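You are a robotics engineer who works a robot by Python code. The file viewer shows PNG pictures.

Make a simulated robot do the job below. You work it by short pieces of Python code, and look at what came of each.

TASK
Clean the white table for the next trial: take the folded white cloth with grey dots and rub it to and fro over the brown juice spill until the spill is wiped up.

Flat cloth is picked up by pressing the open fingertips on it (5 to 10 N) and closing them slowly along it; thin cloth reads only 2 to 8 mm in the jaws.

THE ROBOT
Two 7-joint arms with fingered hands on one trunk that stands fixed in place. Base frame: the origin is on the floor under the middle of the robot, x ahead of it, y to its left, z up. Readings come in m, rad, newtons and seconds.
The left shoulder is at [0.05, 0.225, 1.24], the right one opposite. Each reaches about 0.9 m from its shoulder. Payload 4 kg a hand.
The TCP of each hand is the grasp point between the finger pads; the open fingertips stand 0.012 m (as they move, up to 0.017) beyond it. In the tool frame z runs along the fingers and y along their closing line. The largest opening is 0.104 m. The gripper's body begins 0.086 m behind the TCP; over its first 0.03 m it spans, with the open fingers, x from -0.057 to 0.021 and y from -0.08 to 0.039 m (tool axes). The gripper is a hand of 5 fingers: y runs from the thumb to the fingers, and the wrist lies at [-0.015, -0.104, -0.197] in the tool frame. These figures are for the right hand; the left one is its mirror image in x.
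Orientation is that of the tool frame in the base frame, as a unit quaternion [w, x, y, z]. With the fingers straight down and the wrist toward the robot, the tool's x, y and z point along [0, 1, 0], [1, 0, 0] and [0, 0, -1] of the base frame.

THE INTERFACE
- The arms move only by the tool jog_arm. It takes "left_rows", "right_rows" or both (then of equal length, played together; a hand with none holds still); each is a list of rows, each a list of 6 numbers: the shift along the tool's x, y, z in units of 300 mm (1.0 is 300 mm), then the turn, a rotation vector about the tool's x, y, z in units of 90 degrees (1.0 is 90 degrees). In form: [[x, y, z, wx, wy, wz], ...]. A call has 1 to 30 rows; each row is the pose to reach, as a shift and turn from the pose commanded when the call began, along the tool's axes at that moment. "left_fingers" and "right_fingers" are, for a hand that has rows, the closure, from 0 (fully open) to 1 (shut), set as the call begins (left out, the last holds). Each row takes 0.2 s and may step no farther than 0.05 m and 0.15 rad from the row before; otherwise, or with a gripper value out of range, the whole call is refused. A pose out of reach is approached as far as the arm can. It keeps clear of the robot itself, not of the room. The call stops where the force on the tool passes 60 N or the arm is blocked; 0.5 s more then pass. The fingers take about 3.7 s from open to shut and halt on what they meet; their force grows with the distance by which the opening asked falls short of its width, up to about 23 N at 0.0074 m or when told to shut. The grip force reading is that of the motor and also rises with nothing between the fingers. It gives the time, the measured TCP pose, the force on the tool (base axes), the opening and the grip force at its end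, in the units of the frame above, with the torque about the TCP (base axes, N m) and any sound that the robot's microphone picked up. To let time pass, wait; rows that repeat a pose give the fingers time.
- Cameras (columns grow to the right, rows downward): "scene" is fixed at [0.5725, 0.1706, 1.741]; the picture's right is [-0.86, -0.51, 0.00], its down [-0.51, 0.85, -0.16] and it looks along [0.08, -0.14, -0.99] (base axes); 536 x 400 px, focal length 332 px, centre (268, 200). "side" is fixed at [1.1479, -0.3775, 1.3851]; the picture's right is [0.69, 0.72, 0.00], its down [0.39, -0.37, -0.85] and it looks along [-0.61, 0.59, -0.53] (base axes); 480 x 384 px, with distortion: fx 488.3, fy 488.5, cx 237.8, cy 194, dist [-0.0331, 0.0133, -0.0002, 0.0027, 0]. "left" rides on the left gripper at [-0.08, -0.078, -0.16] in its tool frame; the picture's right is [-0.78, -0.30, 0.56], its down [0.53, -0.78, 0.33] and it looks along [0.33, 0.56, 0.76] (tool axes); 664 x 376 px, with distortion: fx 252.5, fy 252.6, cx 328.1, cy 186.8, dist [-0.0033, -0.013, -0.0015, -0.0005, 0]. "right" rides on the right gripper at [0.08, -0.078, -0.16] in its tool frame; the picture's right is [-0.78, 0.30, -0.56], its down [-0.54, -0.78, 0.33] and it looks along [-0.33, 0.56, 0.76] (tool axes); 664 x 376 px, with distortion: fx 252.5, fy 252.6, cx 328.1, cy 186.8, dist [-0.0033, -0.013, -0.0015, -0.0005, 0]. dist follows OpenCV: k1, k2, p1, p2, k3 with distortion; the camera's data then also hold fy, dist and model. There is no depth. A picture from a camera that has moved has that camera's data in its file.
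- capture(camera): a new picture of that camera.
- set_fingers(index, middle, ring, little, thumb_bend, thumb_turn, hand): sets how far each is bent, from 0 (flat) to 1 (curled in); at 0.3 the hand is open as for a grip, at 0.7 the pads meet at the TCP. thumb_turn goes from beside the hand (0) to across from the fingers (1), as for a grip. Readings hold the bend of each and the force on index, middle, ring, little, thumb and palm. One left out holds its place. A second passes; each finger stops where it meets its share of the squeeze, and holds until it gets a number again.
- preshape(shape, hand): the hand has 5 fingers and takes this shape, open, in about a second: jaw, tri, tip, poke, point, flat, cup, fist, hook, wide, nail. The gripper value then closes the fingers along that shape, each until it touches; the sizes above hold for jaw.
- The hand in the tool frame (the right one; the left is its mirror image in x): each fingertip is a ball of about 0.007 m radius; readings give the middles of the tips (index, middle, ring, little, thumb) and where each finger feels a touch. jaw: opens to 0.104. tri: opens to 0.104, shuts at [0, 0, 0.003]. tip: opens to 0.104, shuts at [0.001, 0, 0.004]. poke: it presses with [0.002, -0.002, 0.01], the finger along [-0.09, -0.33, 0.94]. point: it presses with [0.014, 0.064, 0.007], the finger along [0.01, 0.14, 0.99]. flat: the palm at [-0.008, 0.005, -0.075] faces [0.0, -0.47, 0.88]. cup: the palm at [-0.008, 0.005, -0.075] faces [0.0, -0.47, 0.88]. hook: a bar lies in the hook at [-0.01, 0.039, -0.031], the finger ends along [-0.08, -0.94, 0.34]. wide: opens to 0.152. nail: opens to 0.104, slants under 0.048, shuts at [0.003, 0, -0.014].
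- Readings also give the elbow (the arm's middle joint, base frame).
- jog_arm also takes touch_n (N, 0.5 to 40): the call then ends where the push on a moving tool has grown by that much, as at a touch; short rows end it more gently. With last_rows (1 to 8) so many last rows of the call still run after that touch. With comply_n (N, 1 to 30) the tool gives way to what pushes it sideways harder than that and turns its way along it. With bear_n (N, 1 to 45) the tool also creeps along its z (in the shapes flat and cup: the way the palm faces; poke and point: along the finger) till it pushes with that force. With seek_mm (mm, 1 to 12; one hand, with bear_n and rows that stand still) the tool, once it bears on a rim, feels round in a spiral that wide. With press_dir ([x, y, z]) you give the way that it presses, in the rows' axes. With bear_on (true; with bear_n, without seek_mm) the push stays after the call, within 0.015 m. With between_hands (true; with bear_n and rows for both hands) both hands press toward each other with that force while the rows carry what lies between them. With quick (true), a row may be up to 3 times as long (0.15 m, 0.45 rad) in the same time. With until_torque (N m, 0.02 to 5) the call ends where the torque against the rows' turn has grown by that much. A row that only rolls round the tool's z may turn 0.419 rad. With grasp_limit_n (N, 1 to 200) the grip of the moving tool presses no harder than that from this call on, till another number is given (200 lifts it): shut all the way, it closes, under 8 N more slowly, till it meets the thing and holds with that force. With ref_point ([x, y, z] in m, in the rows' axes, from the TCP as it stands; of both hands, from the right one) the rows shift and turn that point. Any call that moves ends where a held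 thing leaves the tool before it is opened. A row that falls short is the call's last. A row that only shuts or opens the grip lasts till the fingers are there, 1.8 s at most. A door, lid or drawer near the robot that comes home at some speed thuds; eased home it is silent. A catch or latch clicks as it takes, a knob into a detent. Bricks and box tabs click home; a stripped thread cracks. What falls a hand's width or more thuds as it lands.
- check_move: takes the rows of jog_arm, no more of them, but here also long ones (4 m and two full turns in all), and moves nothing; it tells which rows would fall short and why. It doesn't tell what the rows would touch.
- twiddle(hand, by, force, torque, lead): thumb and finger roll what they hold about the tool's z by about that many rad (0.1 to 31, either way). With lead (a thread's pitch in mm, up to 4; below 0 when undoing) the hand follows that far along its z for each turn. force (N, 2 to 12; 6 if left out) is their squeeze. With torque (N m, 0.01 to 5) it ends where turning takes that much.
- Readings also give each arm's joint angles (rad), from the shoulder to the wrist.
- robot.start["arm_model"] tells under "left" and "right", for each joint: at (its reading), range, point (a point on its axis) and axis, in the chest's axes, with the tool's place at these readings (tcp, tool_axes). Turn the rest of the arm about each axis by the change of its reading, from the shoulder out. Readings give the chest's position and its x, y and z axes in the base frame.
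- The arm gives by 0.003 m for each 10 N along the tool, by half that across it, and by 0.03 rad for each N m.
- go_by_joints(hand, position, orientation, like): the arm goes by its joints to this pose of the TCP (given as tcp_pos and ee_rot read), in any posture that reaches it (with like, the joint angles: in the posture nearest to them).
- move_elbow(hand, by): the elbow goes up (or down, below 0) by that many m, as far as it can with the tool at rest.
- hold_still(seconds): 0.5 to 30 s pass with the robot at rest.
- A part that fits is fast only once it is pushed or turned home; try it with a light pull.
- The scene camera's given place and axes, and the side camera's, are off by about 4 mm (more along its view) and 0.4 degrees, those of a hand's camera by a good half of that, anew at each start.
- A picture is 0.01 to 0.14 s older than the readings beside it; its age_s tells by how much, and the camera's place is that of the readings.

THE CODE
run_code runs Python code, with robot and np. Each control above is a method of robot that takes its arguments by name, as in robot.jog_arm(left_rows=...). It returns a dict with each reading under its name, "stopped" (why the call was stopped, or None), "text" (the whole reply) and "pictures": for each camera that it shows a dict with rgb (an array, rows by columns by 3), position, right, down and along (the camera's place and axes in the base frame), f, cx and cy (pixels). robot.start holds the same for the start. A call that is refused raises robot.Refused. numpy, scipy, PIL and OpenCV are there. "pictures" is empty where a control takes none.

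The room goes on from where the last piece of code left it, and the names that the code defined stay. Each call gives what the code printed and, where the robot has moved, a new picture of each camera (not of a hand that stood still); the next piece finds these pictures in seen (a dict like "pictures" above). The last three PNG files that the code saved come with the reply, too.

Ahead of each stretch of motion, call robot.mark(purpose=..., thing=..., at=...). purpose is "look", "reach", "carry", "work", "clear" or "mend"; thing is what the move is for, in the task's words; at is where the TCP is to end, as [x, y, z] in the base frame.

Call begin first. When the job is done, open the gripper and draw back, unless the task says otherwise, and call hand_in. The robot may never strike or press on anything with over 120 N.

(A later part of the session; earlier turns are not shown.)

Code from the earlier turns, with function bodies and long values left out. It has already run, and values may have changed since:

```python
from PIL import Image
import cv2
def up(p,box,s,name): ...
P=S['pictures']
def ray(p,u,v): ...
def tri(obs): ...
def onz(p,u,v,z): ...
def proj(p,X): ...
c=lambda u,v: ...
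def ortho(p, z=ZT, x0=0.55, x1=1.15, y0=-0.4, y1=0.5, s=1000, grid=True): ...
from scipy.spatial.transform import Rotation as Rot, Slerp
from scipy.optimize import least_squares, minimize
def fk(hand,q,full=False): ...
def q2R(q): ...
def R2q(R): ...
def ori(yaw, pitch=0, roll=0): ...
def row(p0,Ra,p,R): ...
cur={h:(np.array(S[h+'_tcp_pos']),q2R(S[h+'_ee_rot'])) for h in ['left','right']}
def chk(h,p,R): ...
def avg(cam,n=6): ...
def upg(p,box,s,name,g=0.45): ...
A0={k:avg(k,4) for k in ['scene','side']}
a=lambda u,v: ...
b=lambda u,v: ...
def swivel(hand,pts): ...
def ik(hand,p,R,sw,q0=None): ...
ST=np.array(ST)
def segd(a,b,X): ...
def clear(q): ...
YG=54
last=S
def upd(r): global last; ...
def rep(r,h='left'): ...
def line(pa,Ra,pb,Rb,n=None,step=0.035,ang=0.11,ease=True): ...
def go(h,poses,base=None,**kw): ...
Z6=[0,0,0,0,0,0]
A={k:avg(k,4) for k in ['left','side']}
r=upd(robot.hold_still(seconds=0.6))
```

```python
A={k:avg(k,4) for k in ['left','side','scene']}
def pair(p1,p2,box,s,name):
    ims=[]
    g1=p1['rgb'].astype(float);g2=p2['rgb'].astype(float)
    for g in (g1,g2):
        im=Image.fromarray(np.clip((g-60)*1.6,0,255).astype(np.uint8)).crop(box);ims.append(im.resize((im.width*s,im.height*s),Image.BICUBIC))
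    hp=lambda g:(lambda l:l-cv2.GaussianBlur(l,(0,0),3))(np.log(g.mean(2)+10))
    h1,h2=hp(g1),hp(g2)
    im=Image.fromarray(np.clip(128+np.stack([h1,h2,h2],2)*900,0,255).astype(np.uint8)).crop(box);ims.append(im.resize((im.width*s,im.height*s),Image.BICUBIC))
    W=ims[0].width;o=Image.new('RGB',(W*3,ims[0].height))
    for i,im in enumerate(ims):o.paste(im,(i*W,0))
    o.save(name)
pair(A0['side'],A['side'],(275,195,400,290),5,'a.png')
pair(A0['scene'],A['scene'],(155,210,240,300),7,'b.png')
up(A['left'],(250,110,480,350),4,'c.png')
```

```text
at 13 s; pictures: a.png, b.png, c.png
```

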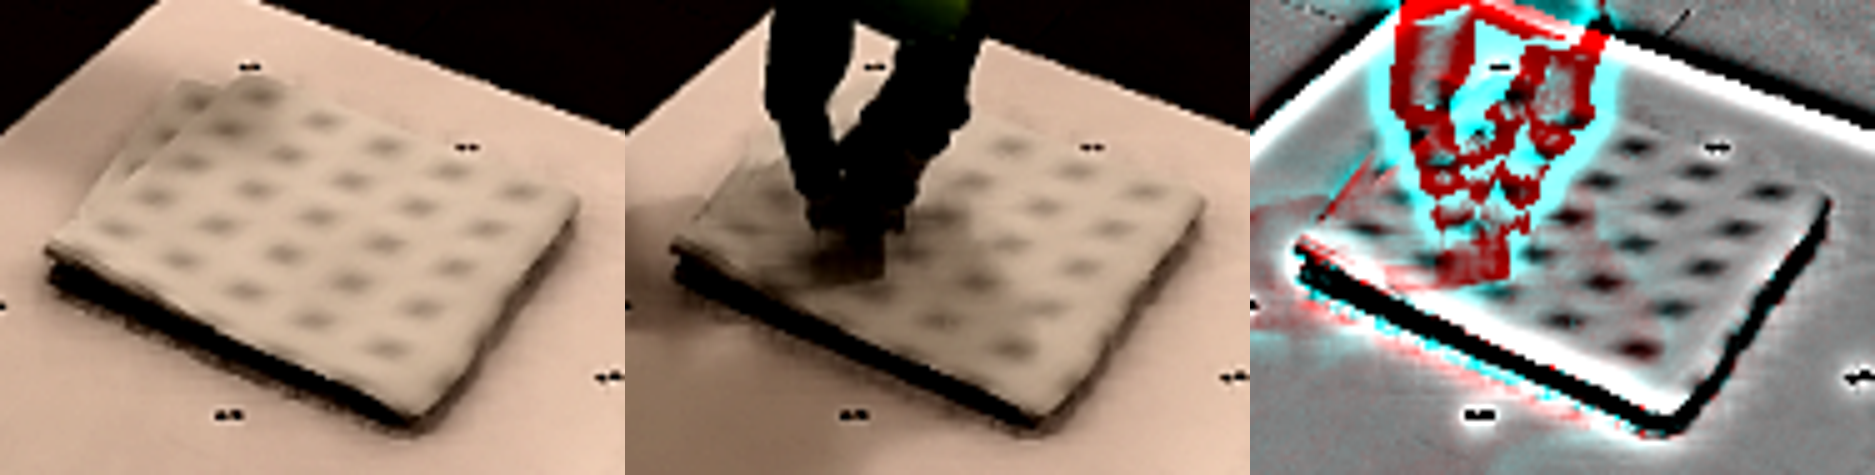

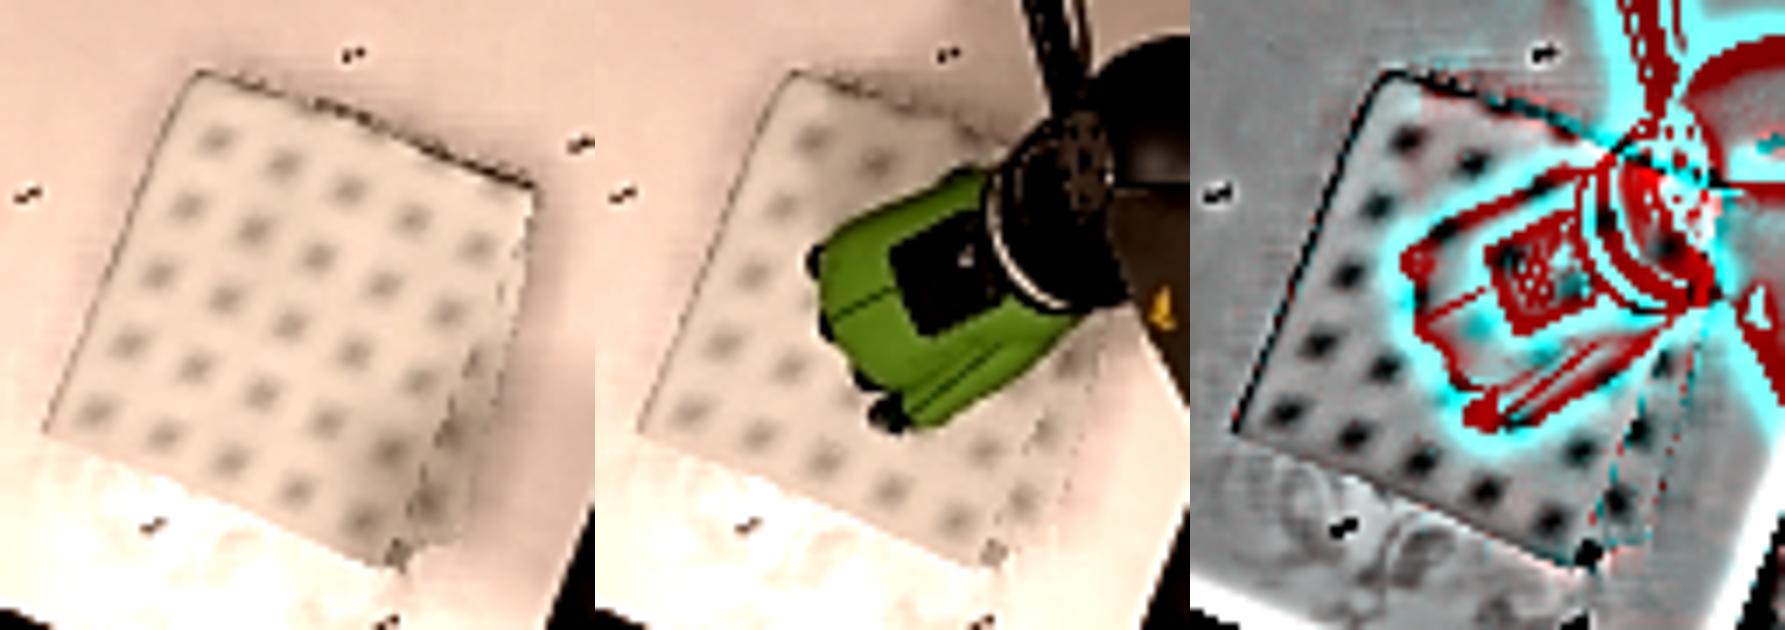

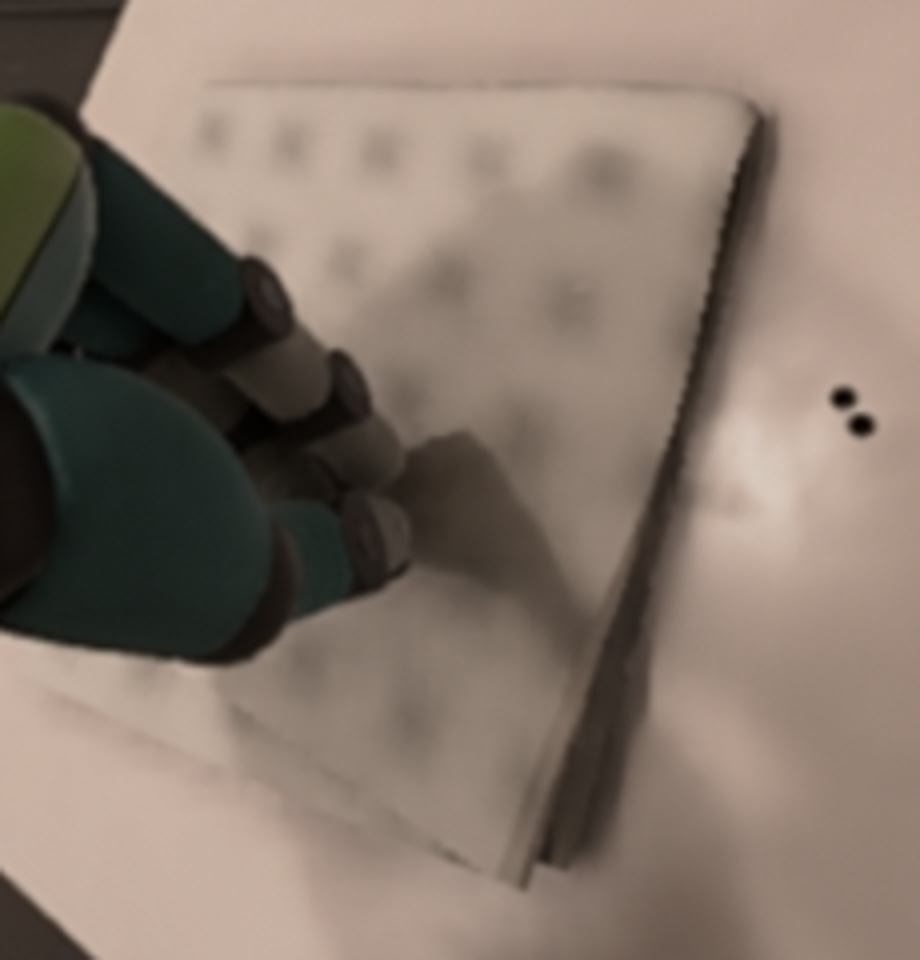

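```python
G2=np.array([0.7465,0.2675,0.825])
robot.mark(purpose='mend',thing='folded white cloth with grey dots',at=[float(x) for x in G2])
p,R=cur['left']
r=go('left',[(p+[0.001,0.001,0.009],ori(YG,0.5)),(np.r_[(p[:2]+G2[:2])/2,0.845],ori(YG)),(np.r_[G2[:2],0.843],ori(YG))],left_fingers=0.0)
r=upd(robot.preshape(shape='wide',hand='left'));rep(r);print(r['left_fingertips'],r['left_bend'])
```

```text
t 14.4 stop None tcp [0.7453, 0.2702, 0.8382] F [0.2, -0.2, -0.3] w 0.097 g 0.0 ff [0.1, 0.0, 0.0, 0.0, 0.0, 0.1] 
   q [ 1.407  0.234 -2.075  0.661  1.187 -1.077  1.676] elbow [0.3862, 0.2899, 1.173] sw 27.1 clr 0.1
t 15.4 stop None tcp [0.7454, 0.2704, 0.8386] F [0.1, -0.3, -0.5] w 0.1478 g 0.1 ff [0.0, 0.1, 0.0, 0.0, 0.1, 0.0] 
   q [ 1.407  0.234 -2.077  0.663  1.187 -1.077  1.677] elbow [0.3862, 0.2899, 1.173] sw 27.2 clr 0.1
[[-0.0059, 0.082, -0.0128], [0.0104, 0.0817, -0.0121], [0.0271, 0.0804, -0.0139], [0.0451, 0.076, -0.0365], [0.0003, -0.0817, -0.0145]] [0.14, 0.16, 0.16, 0.03, 0.0, 1.0]
at 15 s; pictures: scene, left, side
```

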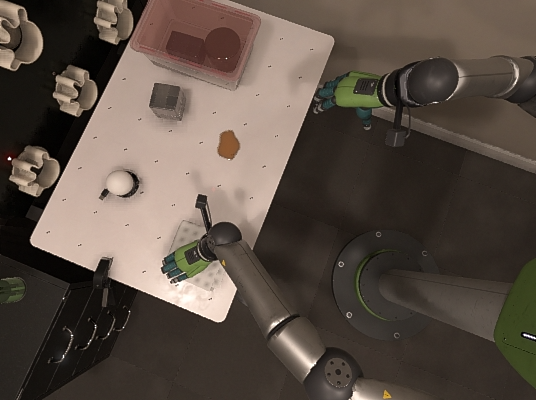

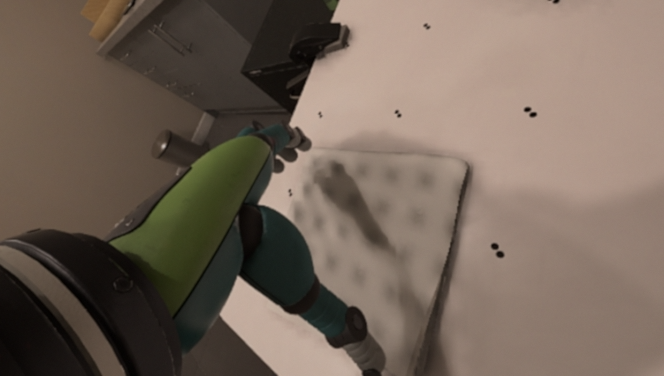

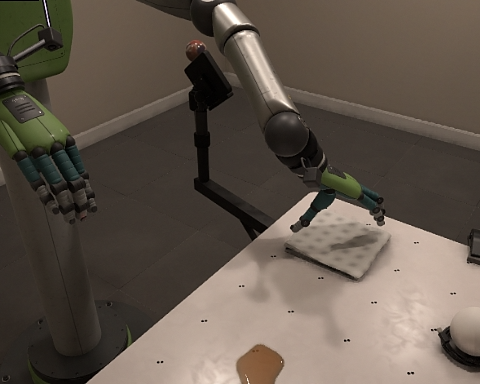

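```python
p,R=cur['left']
r=go('left',line(p,R,[p[0]+0.001,p[1]-0.001,0.810],ori(YG,0.6),n=7,ease=False),left_fingers=0.08,touch_n=4)
print(r.get('left_touch'),r['left_ft_torque'],r['left_fingertips'],r['left_bend'],r['left_ee_rot'])
```

```text
t 17.3 stop stopped in row 7 (left hand): the force on the tool changed by as much as was asked; the commanded pose now lies on the row's line, as far along as the tool got tcp [0.7476, 0.2677, 0.8195] F [0.0, 0.1, -0.8] w 0.1409 g 0.1 ff [0.0, 0.0, 0.0, 0.0, 0.0, 0.0] 
   q [ 1.356  0.195 -2.063  0.576  1.173 -1.047  1.66 ] elbow [0.3855, 0.2779, 1.1588] sw 26.6 clr 0.092
None [0.0, -0.03, 0.0] [[-0.0057, 0.0762, -0.0093], [0.0119, 0.0768, -0.0066], [0.0276, 0.0781, -0.0118], [0.0445, 0.0712, -0.0311], [0.0005, -0.08, -0.0103]] [0.19, 0.2, 0.17, 0.09, 0.0, 1.0] [-0.001, 0.309, 0.951, 0.005]
at 17 s; pictures: scene, left, side
```

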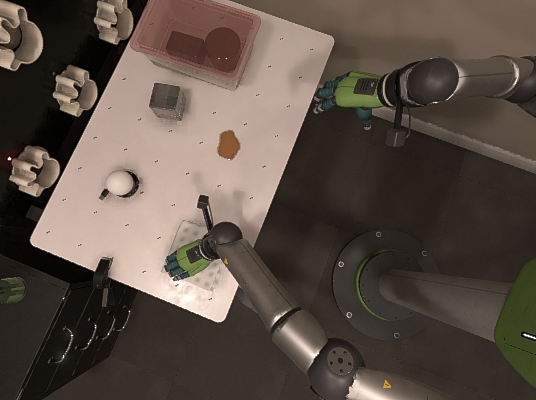

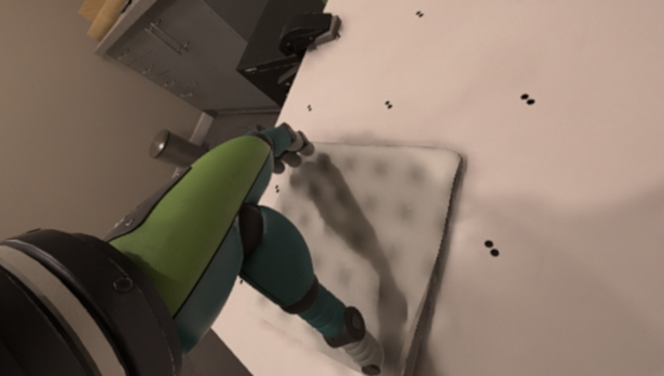

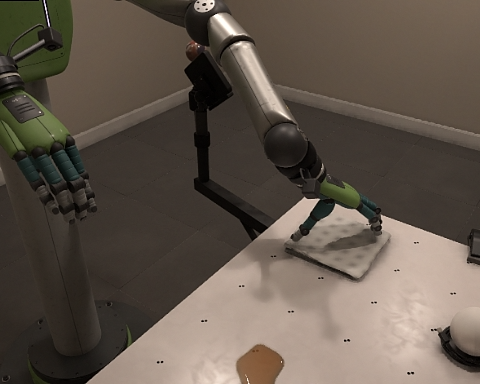

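```python
r=upd(robot.jog_arm(left_rows=[Z6]*4,bear_n=7));rep(r);print(r.get('left_touch'),r['left_ft_torque'],r['left_fingertips'],r['left_ee_rot'])
```

```text
t 18.4 stop None tcp [0.7477, 0.2685, 0.8186] F [0.3, -0.6, 5.9] w 0.1416 g 0.1 ff [0.0, 3.6, 0.1, 0.0, 3.0, 0.0] 
   q [ 1.351  0.19  -2.063  0.565  1.168 -1.045  1.663] elbow [0.3874, 0.2759, 1.1544] sw 26.6 clr 0.092
[None, [0.0095, 0.0815, -0.0015], None, None, [0.0011, -0.0779, -0.0039]] [0.04, -0.02, 0.09] [[-0.0057, 0.0762, -0.0093], [0.0105, 0.0774, -0.0088], [0.0276, 0.0781, -0.0118], [0.0447, 0.0724, -0.0313], [0.0, -0.0781, -0.0102]] [0.0, 0.308, 0.951, 0.007]
at 18 s; pictures: scene, side
```

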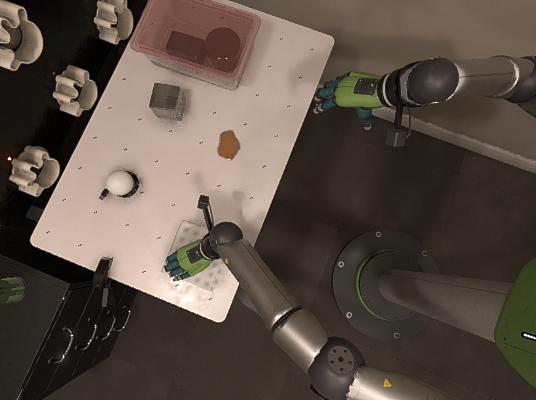

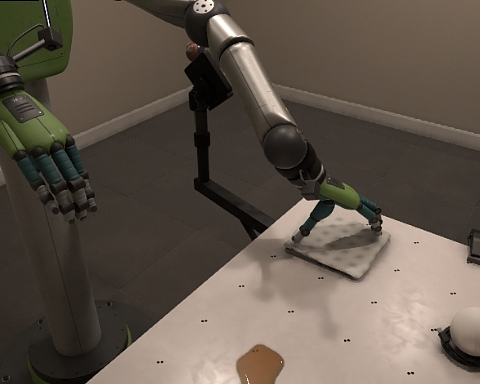

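```python
p,R=cur['left']
rows=[row(p,ori(YG,0.6),p+[0,0,0.008*t],ori(YG,0.6-0.3*t)) for t in np.linspace(1/7,1,7)]
r=upd(robot.jog_arm(left_rows=rows,left_fingers=0.35,bear_n=7));rep(r);print(r.get('left_touch'),r['left_ft_torque'],r['left_fingertips'],r['left_bend'],r['left_ee_rot'])
A={k:avg(k,2) for k in ['left','side']}
up(A['left'],(250,110,480,376),4,'a.png')
pair(A0['side'],A['side'],(275,195,400,290),5,'b.png')
```

```text
t 20.4 stop None tcp [0.7477, 0.2701, 0.8284] F [0.2, -1.0, 9.3] w 0.1043 g 21.4 ff [0.7, 4.4, 0.0, 0.0, 4.0, 0.1] 
   q [ 1.374  0.208 -2.061  0.607  1.157 -1.061  1.676] elbow [0.3887, 0.2791, 1.1648] sw 26.4 clr 0.095
[[-0.0061, 0.0575, 0.0094], [0.0091, 0.0672, 0.0096], None, None, [0.0002, -0.0608, 0.0075]] [0.11, -0.02, -0.03] [[-0.0058, 0.0577, 0.0025], [0.011, 0.0637, 0.0018], [0.0268, 0.0577, 0.0004], [0.0427, 0.0522, -0.0163], [-0.0004, -0.0612, 0.0008]] [0.31, 0.28, 0.31, 0.35, 0.28, 0.97] [0.001, 0.308, 0.951, 0.009]
at 20 s; pictures: scene, left, side, a.png, b.png
```

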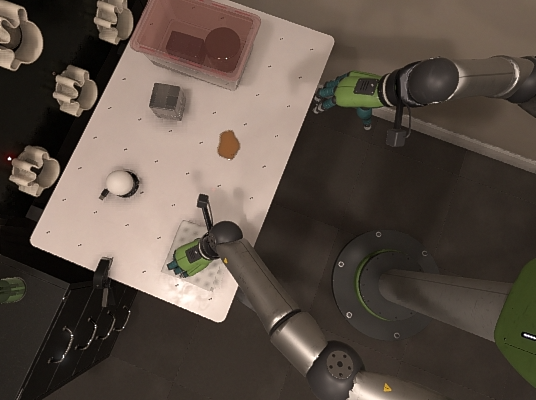

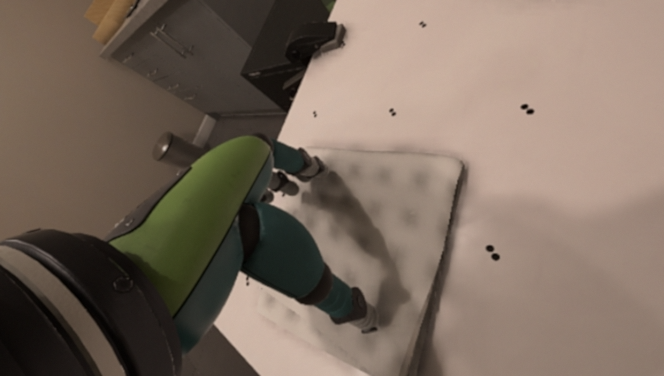

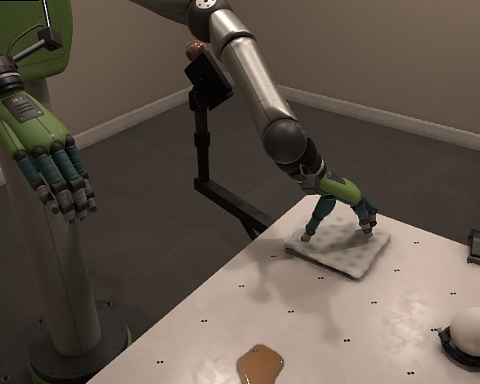

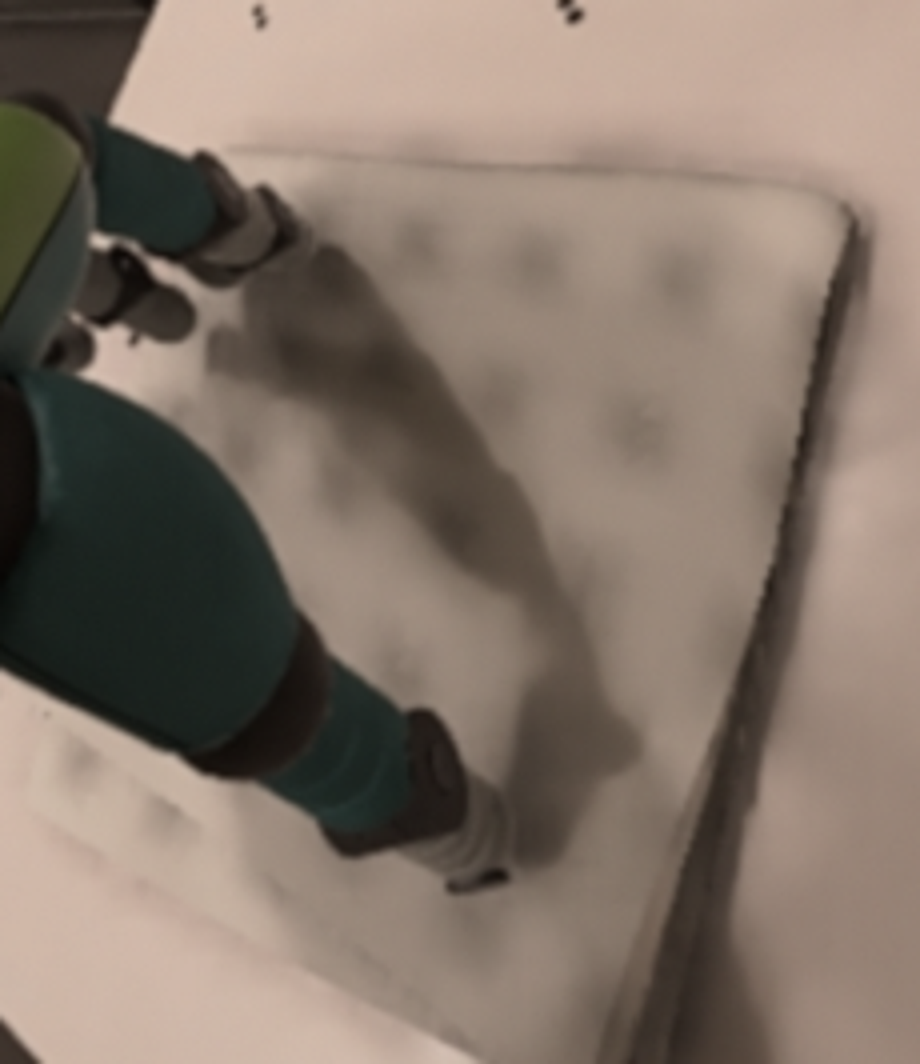

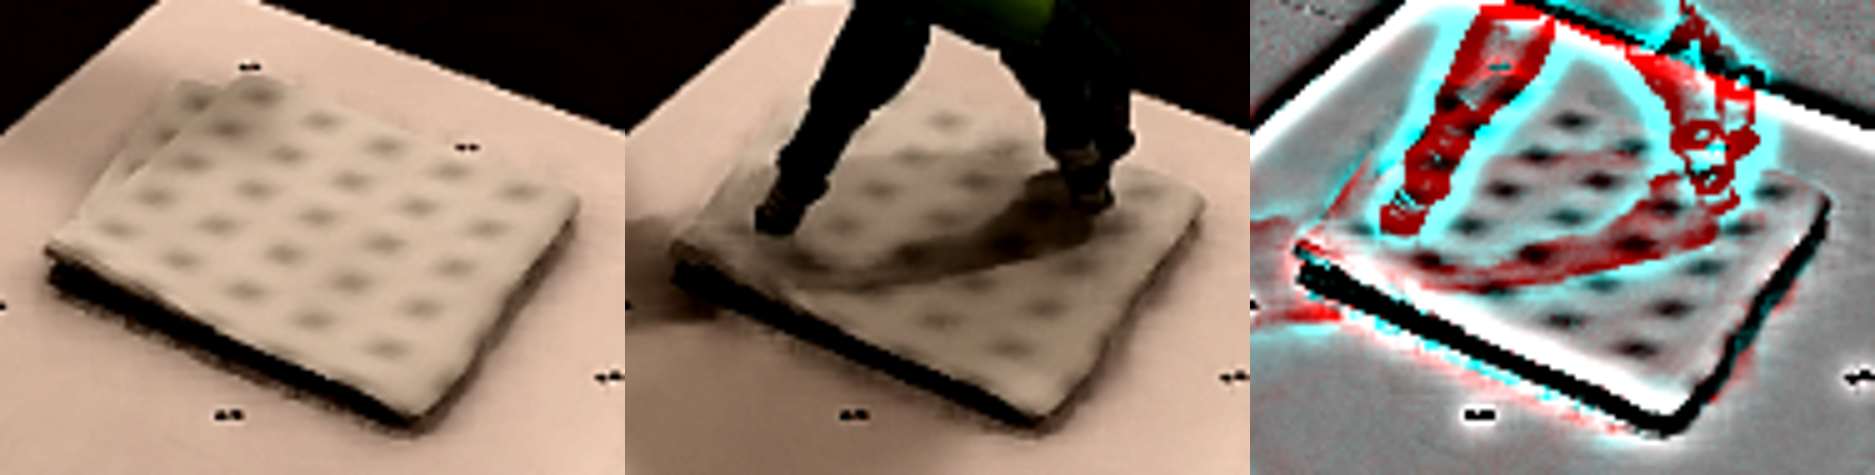

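```python
p,R=cur['left']
pit=np.interp(np.arange(1,19),[0,5,10,15,18],[0.3,0.3,-0.6,-2.5,-2.5])
dz=np.interp(np.arange(1,19),[0,6,18],[0,0.003,0.003])
rows=[row(p,ori(YG,0.3),p+[0,0,d],ori(YG,t)) for t,d in zip(pit,dz)]
r=upd(robot.jog_arm(left_rows=rows,left_fingers=1.0,bear_n=8));rep(r);print(r.get('left_touch'),r['left_ft_torque'],r['left_fingertips'],r['left_bend'],r['left_ee_rot'])
A={k:avg(k,2) for k in ['left','side']}
up(A['left'],(250,110,480,376),4,'a.png')
pair(A0['side'],A['side'],(275,195,400,290),5,'b.png')
```

```text
t 21.8 stop stopped in row 5 (left hand): the held thing left the tool; the commanded pose is now the measured one tcp [0.7466, 0.2692, 0.83] F [-0.5, -1.0, 0.7] w 0.0205 g 22.9 ff [0.0, 0.0, 0.1, 0.0, 0.1, 0.1] 
   q [ 1.381  0.222 -2.054  0.63   1.162 -1.066  1.672] elbow [0.3873, 0.2862, 1.1676] sw 26.0 clr 0.095
None [0.01, -0.01, 0.0] [[-0.0057, 0.0113, 0.0022], [0.0109, 0.014, 0.0007], [0.0262, 0.0174, 0.0012], [0.043, 0.0184, -0.0119], [-0.0025, 0.0033, -0.0049]] [0.7, 0.67, 0.62, 0.62, 0.83, 1.0] [-0.001, 0.309, 0.951, 0.004]
at 22 s; pictures: scene, left, side, a.png, b.png
```

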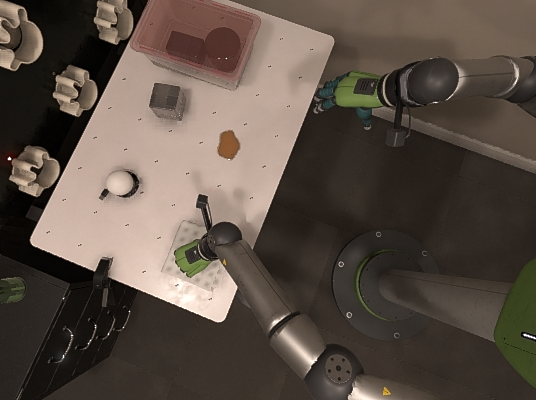

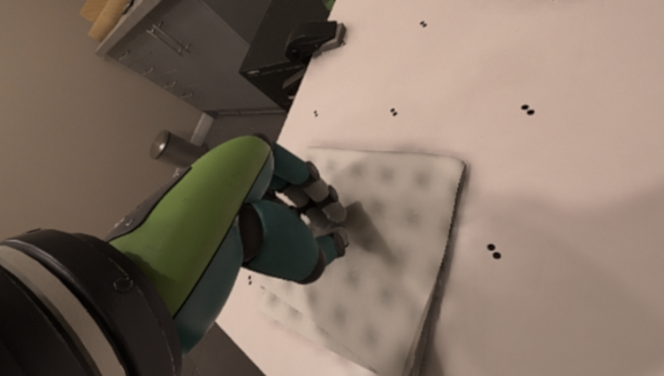

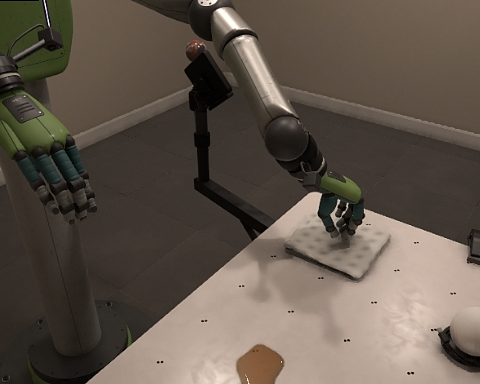

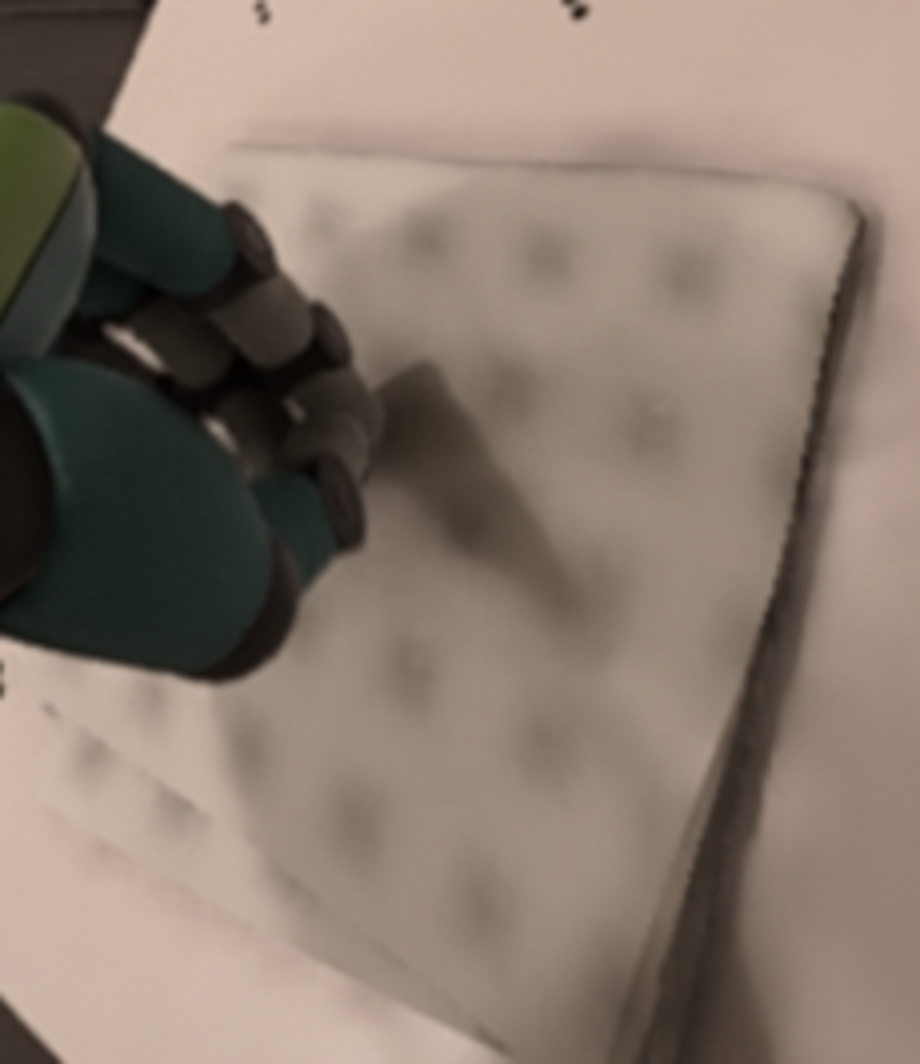

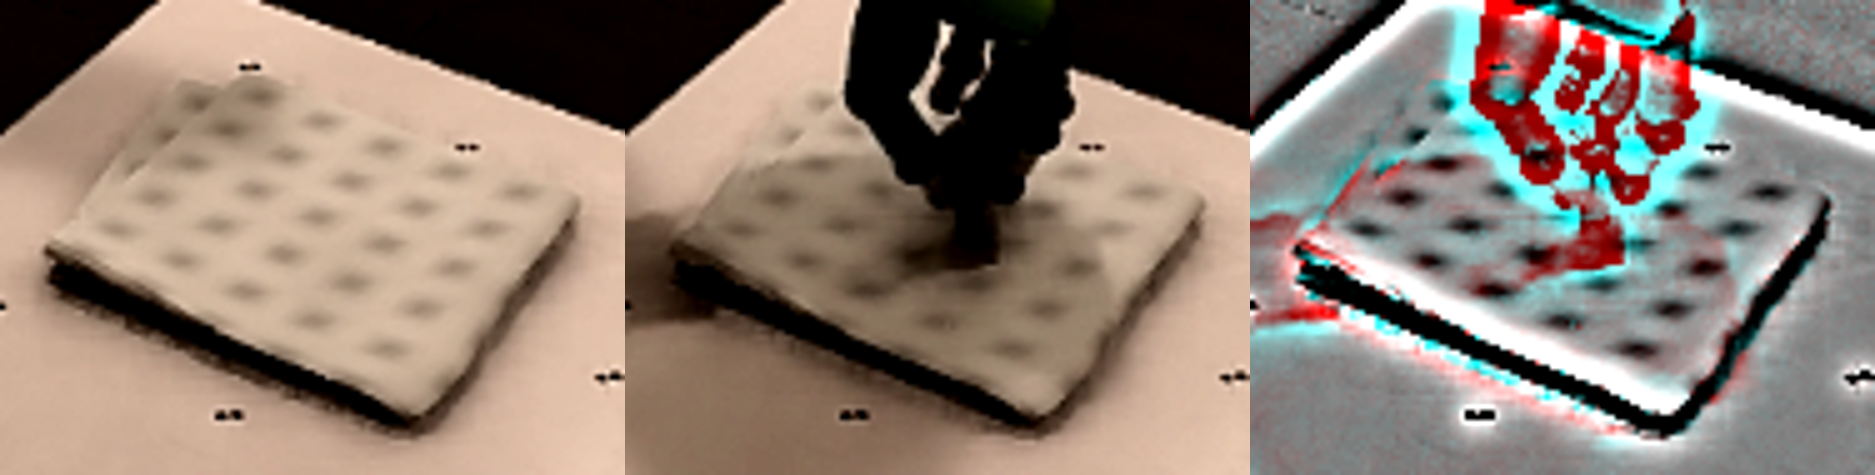

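```python
C0=np.array([0.746,0.272]);SP=np.array([0.836,-0.038])
TIP=np.array([0.011,0.104,-0.02])
def pose_tip(xy,z,yaw,pit,tip=None,roll=0):
    R=ori(yaw,pit,roll);return np.r_[xy,z]-R@(TIP if tip is None else tip),R
qn=np.array(last['left_joint angles'])
for pit in [8,14]:
  for y0 in [15,30,45]:
    for sw in [22,27,38]:
        out=[];q=qn
        for t in np.linspace(0,1,6):
            p,R=pose_tip(C0+(SP-C0)*t,0.828,y0+(-15-y0)*t,pit)
            q,e=ik('left',p,R,sw,q);out.append((round(float(clear(q)),3),round(float(q[3]),2),round(float(e),3)))
        print(pit,y0,sw,out)
```

```text
8 15 22 [(0.091, 1.42, 0.0), (0.091, 1.35, 0.0), (0.081, 1.26, 0.0), (0.082, 1.13, 0.0), (0.096, 0.95, 0.0), (0.118, 0.68, 0.0)]
8 15 27 [(0.098, 1.42, 0.0), (0.099, 1.35, 0.0), (0.092, 1.26, 0.0), (0.094, 1.13, 0.0), (0.105, 0.95, 0.0), (0.124, 0.68, 0.0)]
8 15 38 [(0.115, 1.42, 0.0), (0.118, 1.35, 0.0), (0.115, 1.26, 0.0), (0.118, 1.13, 0.0), (0.125, 0.95, 0.0), (0.137, 0.68, 0.0)]
8 30 22 [(0.085, 1.31, 0.0), (0.082, 1.27, 0.0), (0.082, 1.2, 0.0), (0.088, 1.1, 0.0), (0.1, 0.94, 0.0), (0.118, 0.68, 0.0)]
8 30 27 [(0.094, 1.31, 0.0), (0.093, 1.27, 0.0), (0.094, 1.2, 0.0), (0.099, 1.1, 0.0), (0.109, 0.94, 0.0), (0.124, 0.68, 0.0)]
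8 30 38 [(0.116, 1.31, 0.0), (0.117, 1.27, 0.0), (0.119, 1.2, 0.0), (0.123, 1.1, 0.0), (0.128, 0.94, 0.0), (0.137, 0.68, 0.0)]
8 45 22 [(0.08, 1.08, 0.0), (0.085, 1.12, 0.0), (0.09, 1.1, 0.0), (0.096, 1.04, 0.0), (0.104, 0.92, 0.0), (0.118, 0.68, 0.0)]
8 45 27 [(0.091, 1.08, 0.0), (0.097, 1.12, 0.0), (0.102, 1.1, 0.0), (0.107, 1.04, 0.0), (0.113, 0.92, 0.0), (0.124, 0.68, 0.0)]
8 45 38 [(0.115, 1.08, 0.0), (0.121, 1.12, 0.0), (0.126, 1.1, 0.0), (0.129, 1.04, 0.0), (0.132, 0.92, 0.0), (0.137, 0.68, 0.0)]
14 15 22 [(0.078, 1.42, 0.0), (0.079, 1.35, 0.0), (0.069, 1.26, 0.0), (0.071, 1.13, 0.0), (0.086, 0.96, 0.0), (0.11, 0.7, 0.0)]
14 15 27 [(0.086, 1.42, 0.0), (0.086, 1.35, 0.0), (0.08, 1.26, 0.0), (0.082, 1.13, 0.0), (0.096, 0.96, 0.0), (0.116, 0.7, 0.0)]
14 15 38 [(0.102, 1.42, 0.0), (0.105, 1.35, 0.0), (0.103, 1.26, 0.0), (0.107, 1.13, 0.0), (0.116, 0.96, 0.0), (0.13, 0.7, 0.0)]
14 30 22 [(0.071, 1.29, 0.0), (0.069, 1.26, 0.0), (0.071, 1.2, 0.0), (0.078, 1.1, 0.0), (0.09, 0.95, 0.0), (0.11, 0.7, 0.0)]
14 30 27 [(0.081, 1.29, 0.0), (0.08, 1.26, 0.0), (0.083, 1.2, 0.0), (0.089, 1.1, 0.0), (0.1, 0.95, 0.0), (0.116, 0.7, 0.0)]
14 30 38 [(0.103, 1.29, 0.0), (0.105, 1.26, 0.0), (0.109, 1.2, 0.0), (0.114, 1.1, 0.0), (0.12, 0.95, 0.0), (0.13, 0.7, 0.0)]
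14 45 22 [(0.072, 1.05, 0.0), (0.077, 1.1, 0.0), (0.083, 1.09, 0.0), (0.088, 1.04, 0.0), (0.095, 0.93, 0.0), (0.11, 0.7, 0.0)]
14 45 27 [(0.083, 1.05, 0.0), (0.089, 1.1, 0.0), (0.094, 1.09, 0.0), (0.099, 1.04, 0.0), (0.104, 0.93, 0.0), (0.116, 0.7, 0.0)]
14 45 38 [(0.106, 1.05, 0.0), (0.113, 1.1, 0.0), (0.118, 1.09, 0.0), (0.121, 1.04, 0.0), (0.124, 0.93, 0.0), (0.13, 0.7, 0.0)]
at 22 s; pictures: none, as the robot has not moved
```

```python
Y0=35;PIT=8
pt,Rt=pose_tip(C0,0.828,Y0,PIT)
robot.mark(purpose='mend',thing='folded white cloth with grey dots',at=[float(x) for x in pt])
p,R=cur['left']
ps=line(p,R,[pt[0],pt[1],0.853],Rt,n=5)
ps=[(np.r_[a[:2],z],b) for (a,b),z in zip(ps,[0.843,0.851,0.855,0.855,0.853])]
r=go('left',ps,left_fingers=0.35)
r=upd(robot.preshape(shape='flat',hand='left'));rep(r);print(r['left_fingertips'],r['left_bend'])
r=upd(robot.move_elbow(hand='left',by=0.04));rep(r);print(r['left_fingertips'],r['left_bend'])
p,R=cur['left'];print(p+np.array(r['left_fingertips'])@R.T)
```

```text
t 23.9 stop None tcp [0.6703, 0.206, 0.854] F [0.1, 0.0, 0.5] w 0.098 g 0.1 ff [0.0, 0.1, 0.0, 0.1, 0.1, 0.0] 
   q [ 1.524  0.424 -2.136  1.374  0.764 -1.161  2.   ] elbow [0.3768, 0.3568, 1.2134] sw 26.1 clr 0.123
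t 24.8 stop None tcp [0.6698, 0.2061, 0.8541] F [0.0, -0.5, 0.3] w 0.0 g 0.0 ff [0.0, 0.1, 0.1, 0.0, 0.1, 0.1] 
   q [ 1.524  0.426 -2.135  1.375  0.766 -1.161  1.998] elbow [0.3768, 0.3568, 1.2134] sw 26.0 clr 0.123
[[-0.0106, 0.0918, -0.0193], [0.0106, 0.1041, -0.018], [0.0326, 0.0909, -0.018], [0.0529, 0.0716, -0.0304], [-0.0467, 0.054, -0.0456]] [0.03, 0.02, 0.06, 0.07, 0.32, 0.08]
t 25.7 stop None tcp [0.67, 0.2059, 0.8542] F [0.6, 0.6, 0.0] w 0.0 g 0.0 ff [0.0, 0.1, 0.0, 0.1, 0.1, 0.0] 
   q [ 1.648  0.333 -2.367  1.375  0.894 -1.047  2.117] elbow [0.3815, 0.3264, 1.2529] sw 39.6 clr 0.152
[[-0.0106, 0.0929, -0.0202], [0.0097, 0.1059, -0.0194], [0.0332, 0.0981, -0.0241], [0.0551, 0.0735, -0.0319], [-0.0406, 0.0572, -0.0465]] [0.02, 0.0, 0.0, 0.04, 0.7, 0.0]
[[0.7488 0.2489 0.8872]
 [0.7477 0.273  0.8881]
 [0.7272 0.2873 0.8916]
 [0.6938 0.2905 0.8958]
 [0.7343 0.202  0.9084]]
at 26 s; pictures: scene, left, side
```

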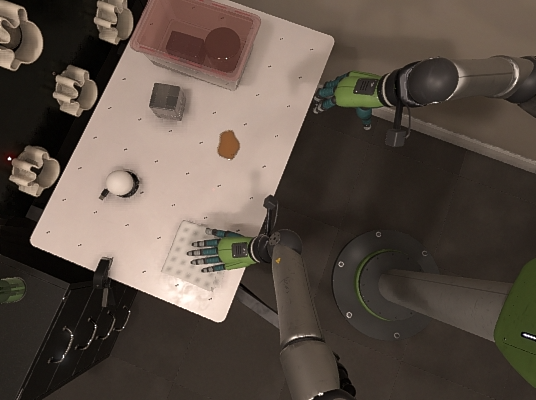

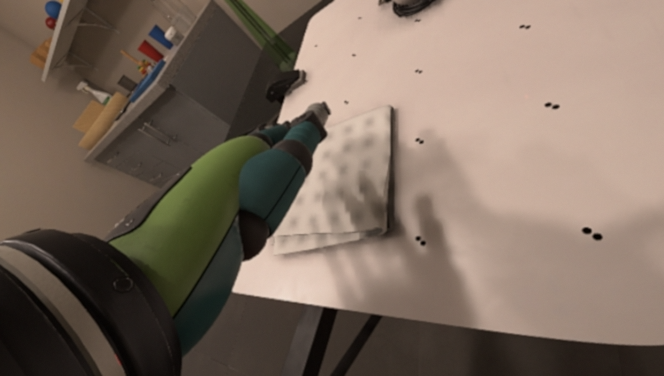

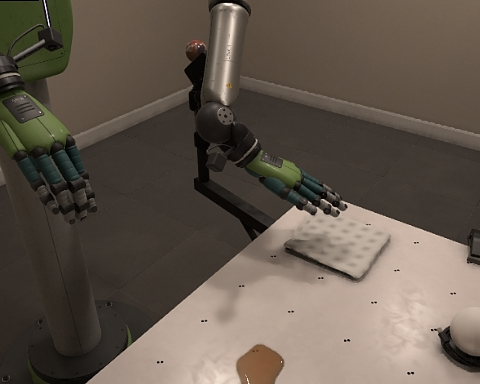

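```python
robot.mark(purpose='reach',thing='folded white cloth with grey dots',at=[float(x) for x in pt])
r=upd(robot.set_fingers(thumb_turn=0.27,hand='left'));rep(r);print(r['left_fingertips'],r['left_bend'])
p,R=cur['left'];print(p+np.array(r['left_fingertips'])@R.T)
```

```text
t 26.6 stop None tcp [0.67, 0.2059, 0.8542] F [0.7, 0.4, -1.3] w 0.0375 g 0.0 ff [0.0, 0.0, 0.0, 0.0, 0.0, 0.0] 
   q [ 1.646  0.333 -2.367  1.375  0.894 -1.047  2.114] elbow [0.3815, 0.3264, 1.2529] sw 39.6 clr 0.151
[[-0.011, 0.0926, -0.0211], [0.0097, 0.1059, -0.0194], [0.0332, 0.0981, -0.0241], [0.0539, 0.0734, -0.0333], [-0.0386, 0.0544, -0.0423]] [0.01, 0.0, 0.0, 0.03, 0.32, 0.1]
[[0.7487 0.2483 0.8882]
 [0.7476 0.2729 0.8883]
 [0.7272 0.2873 0.8918]
 [0.6942 0.2893 0.8973]
 [0.7313 0.2022 0.9039]]
at 27 s; pictures: scene, left, side
```

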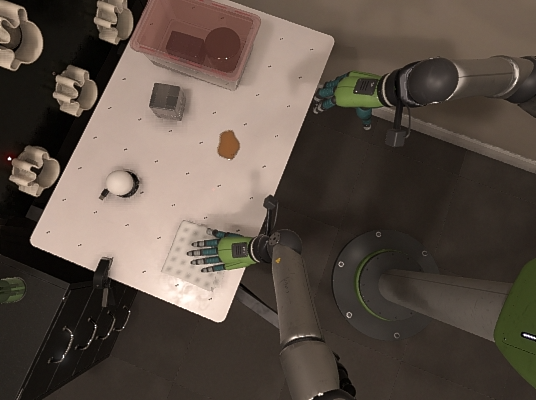

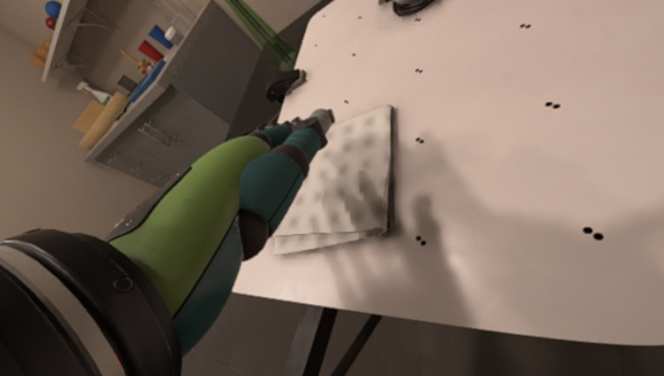

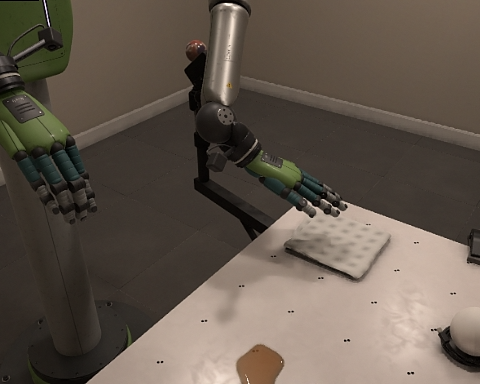

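```python
TIP=np.array([0.010,0.1055,-0.0194]);PIT=11;ROLL=-4
T0=C0+[0.004,0.014]
pa,Ra=pose_tip(T0,0.840,Y0,PIT,roll=ROLL);pb,_=pose_tip(T0,0.820,Y0,PIT,roll=ROLL)
robot.mark(purpose='reach',thing='folded white cloth with grey dots',at=[float(x) for x in pb+[0,0,0.008]])
r=go('left',line(*cur['left'],pa,Ra,n=4,ease=False)+line(pa,Ra,pb,Ra,n=6,ease=False),touch_n=4,grasp_limit_n=4)
print(r.get('left_touch'),r['left_fingertips'],r['left_bend'])
p,R=cur['left'];print(p+np.array(r['left_fingertips'])@R.T)
```

```text
t 30.7 stop stopped in row 10 (left hand): the force on the tool changed by as much as was asked; the commanded pose now lies on the row's line, as far along as the tool got tcp [0.6768, 0.2196, 0.7859] F [0.4, -0.3, 3.0] w 0.0388 g 1.6 ff [1.3, 0.8, 0.1, 0.0, 0.1, 0.1] 
   q [ 1.363  0.417 -2.131  1.26   0.555 -1.058  2.124] elbow [0.3663, 0.3515, 1.1617] sw 25.6 clr 0.081
[[-0.0105, 0.0923, -0.0163], [0.0109, 0.1056, -0.0151], None, None, None] [[-0.0118, 0.094, -0.0208], [0.0109, 0.1075, -0.0209], [0.0332, 0.0981, -0.0241], [0.0538, 0.0741, -0.0339], [-0.0406, 0.0564, -0.0466]] [0.01, 0.0, 0.0, 0.01, 0.72, 0.0]
[[0.7549 0.2613 0.8255]
 [0.753  0.2876 0.8269]
 [0.7323 0.3006 0.8267]
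 [0.6996 0.3035 0.8303]
 [0.7357 0.2149 0.8452]]
at 31 s; pictures: scene, left, side
```

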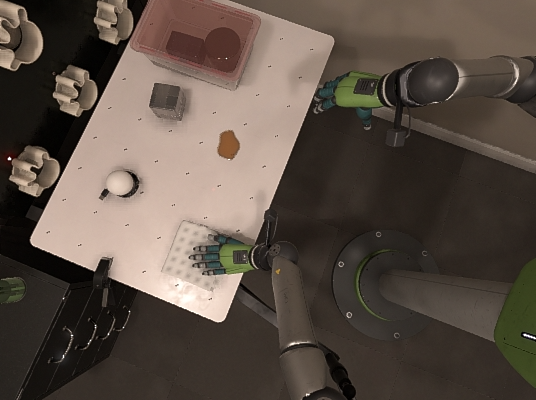

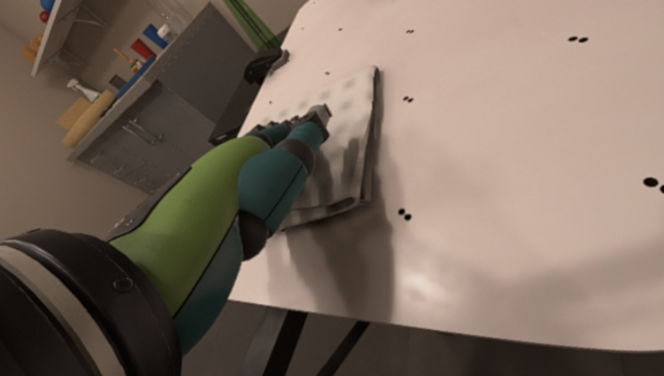

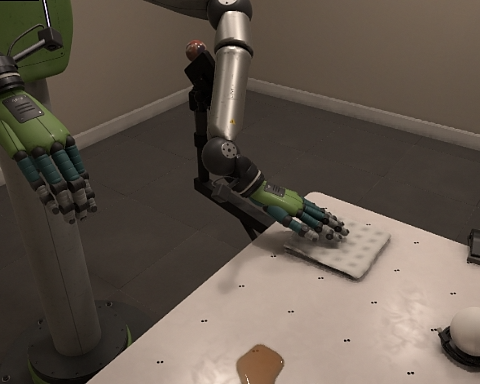

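```python
print('joint',tri([(P['scene'],349,391),(P['side'],201,96)]),tri([(P['scene'],349,391),(P['side'],193,96)]))
print('post foot',tri([(P['scene'],330,359),(P['side'],203.5,179)]))
print('ledge',tri([(P['scene'],313,381),(P['side'],232,94)]),tri([(P['scene'],310,388),(P['side'],232,94)]))
qn=np.array(last['left_joint angles']);pts=fk('left',qn,True)[2]
for k in range(4):print(k,round(segd(pts[1],pts[3],ST[k::4]),3),round(segd(pts[3],pts[5],ST[k::4]),3))
def ik3(p,R,j3,q0):
    def f(q):
        pp,RR=fk('left',q);return np.r_[pp-p,0.3*Rot.from_matrix(R.T@RR).as_rotvec(),0.1*(q[2]-j3)]
    r=least_squares(f,q0);return r.x,np.linalg.norm(r.fun)
for pit in [5,8,11]:
  for ye in [-15,0]:
   for pw in [1,2]:
    q=qn;out=[]
    for t in np.linspace(0,1,8):
        p,R=pose_tip(T0+(SP-T0)*t,0.827,Y0+(ye-Y0)*t**pw,pit,roll=ROLL)
        q,e=ik3(p,R,-2.1,q);out.append(round(float(clear(q)),3))
    print(pit,ye,pw,out,q.round(2),round(e,4))
up(seen['side'],(140,0,400,290),4,'a.png')
```

```text
joint (array([0.2692, 0.3388, 0.9528]), [0.0038, 0.0038]) (array([0.2623, 0.3319, 0.952 ]), [0.0059, 0.0059])
post foot (array([0.2651, 0.3404, 0.7158]), [0.0028, 0.0028])
ledge (array([0.3559, 0.3576, 0.9763]), [0.0063, 0.0063]) (array([0.3493, 0.3708, 0.9709]), [0.0012, 0.0012])
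0 0.081 0.094
1 0.098 0.122
2 0.123 0.153
3 0.146 0.179
5 -15 1 [0.094, 0.092, 0.09, 0.09, 0.093, 0.099, 0.108, 0.12] [ 1.32 -0.01 -2.1   0.67  1.25 -0.41  0.91] 0.0
5 -15 2 [0.094, 0.09, 0.093, 0.1, 0.107, 0.111, 0.115, 0.12] [ 1.32 -0.01 -2.1   0.67  1.25 -0.41  0.91] 0.0
5 0 1 [0.094, 0.09, 0.09, 0.094, 0.102, 0.112, 0.125, 0.144] [ 1.29 -0.14 -2.1   0.57  1.05 -0.6   1.3 ] 0.0
5 0 2 [0.094, 0.09, 0.094, 0.104, 0.114, 0.123, 0.133, 0.144] [ 1.29 -0.14 -2.1   0.57  1.05 -0.6   1.3 ] 0.0
8 -15 1 [0.088, 0.085, 0.084, 0.084, 0.087, 0.093, 0.102, 0.115] [ 1.31  0.   -2.1   0.7   1.05 -0.37  1.08] 0.0
8 -15 2 [0.088, 0.083, 0.088, 0.095, 0.102, 0.106, 0.11, 0.115] [ 1.31  0.   -2.1   0.7   1.05 -0.37  1.08] 0.0
8 0 1 [0.088, 0.084, 0.084, 0.088, 0.097, 0.107, 0.121, 0.14] [ 1.28 -0.13 -2.1   0.6   0.91 -0.59  1.42] 0.0
8 0 2 [0.088, 0.083, 0.089, 0.1, 0.11, 0.12, 0.129, 0.14] [ 1.28 -0.13 -2.1   0.6   0.91 -0.59  1.42] 0.0
11 -15 1 [0.08, 0.078, 0.077, 0.078, 0.081, 0.087, 0.097, 0.11] [ 1.29  0.01 -2.1   0.71  0.84 -0.35  1.27] 0.0
11 -15 2 [0.08, 0.077, 0.082, 0.091, 0.098, 0.102, 0.105, 0.11] [ 1.29  0.01 -2.1   0.71  0.84 -0.35  1.27] 0.0
11 0 1 [0.08, 0.077, 0.078, 0.083, 0.092, 0.103, 0.117, 0.137] [ 1.26 -0.13 -2.1   0.61  0.76 -0.58  1.54] 0.0
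11 0 2 [0.08, 0.077, 0.084, 0.096, 0.106, 0.117, 0.126, 0.137] [ 1.26 -0.13 -2.1   0.61  0.76 -0.58  1.54] 0.0
at 31 s; pictures: a.png
```

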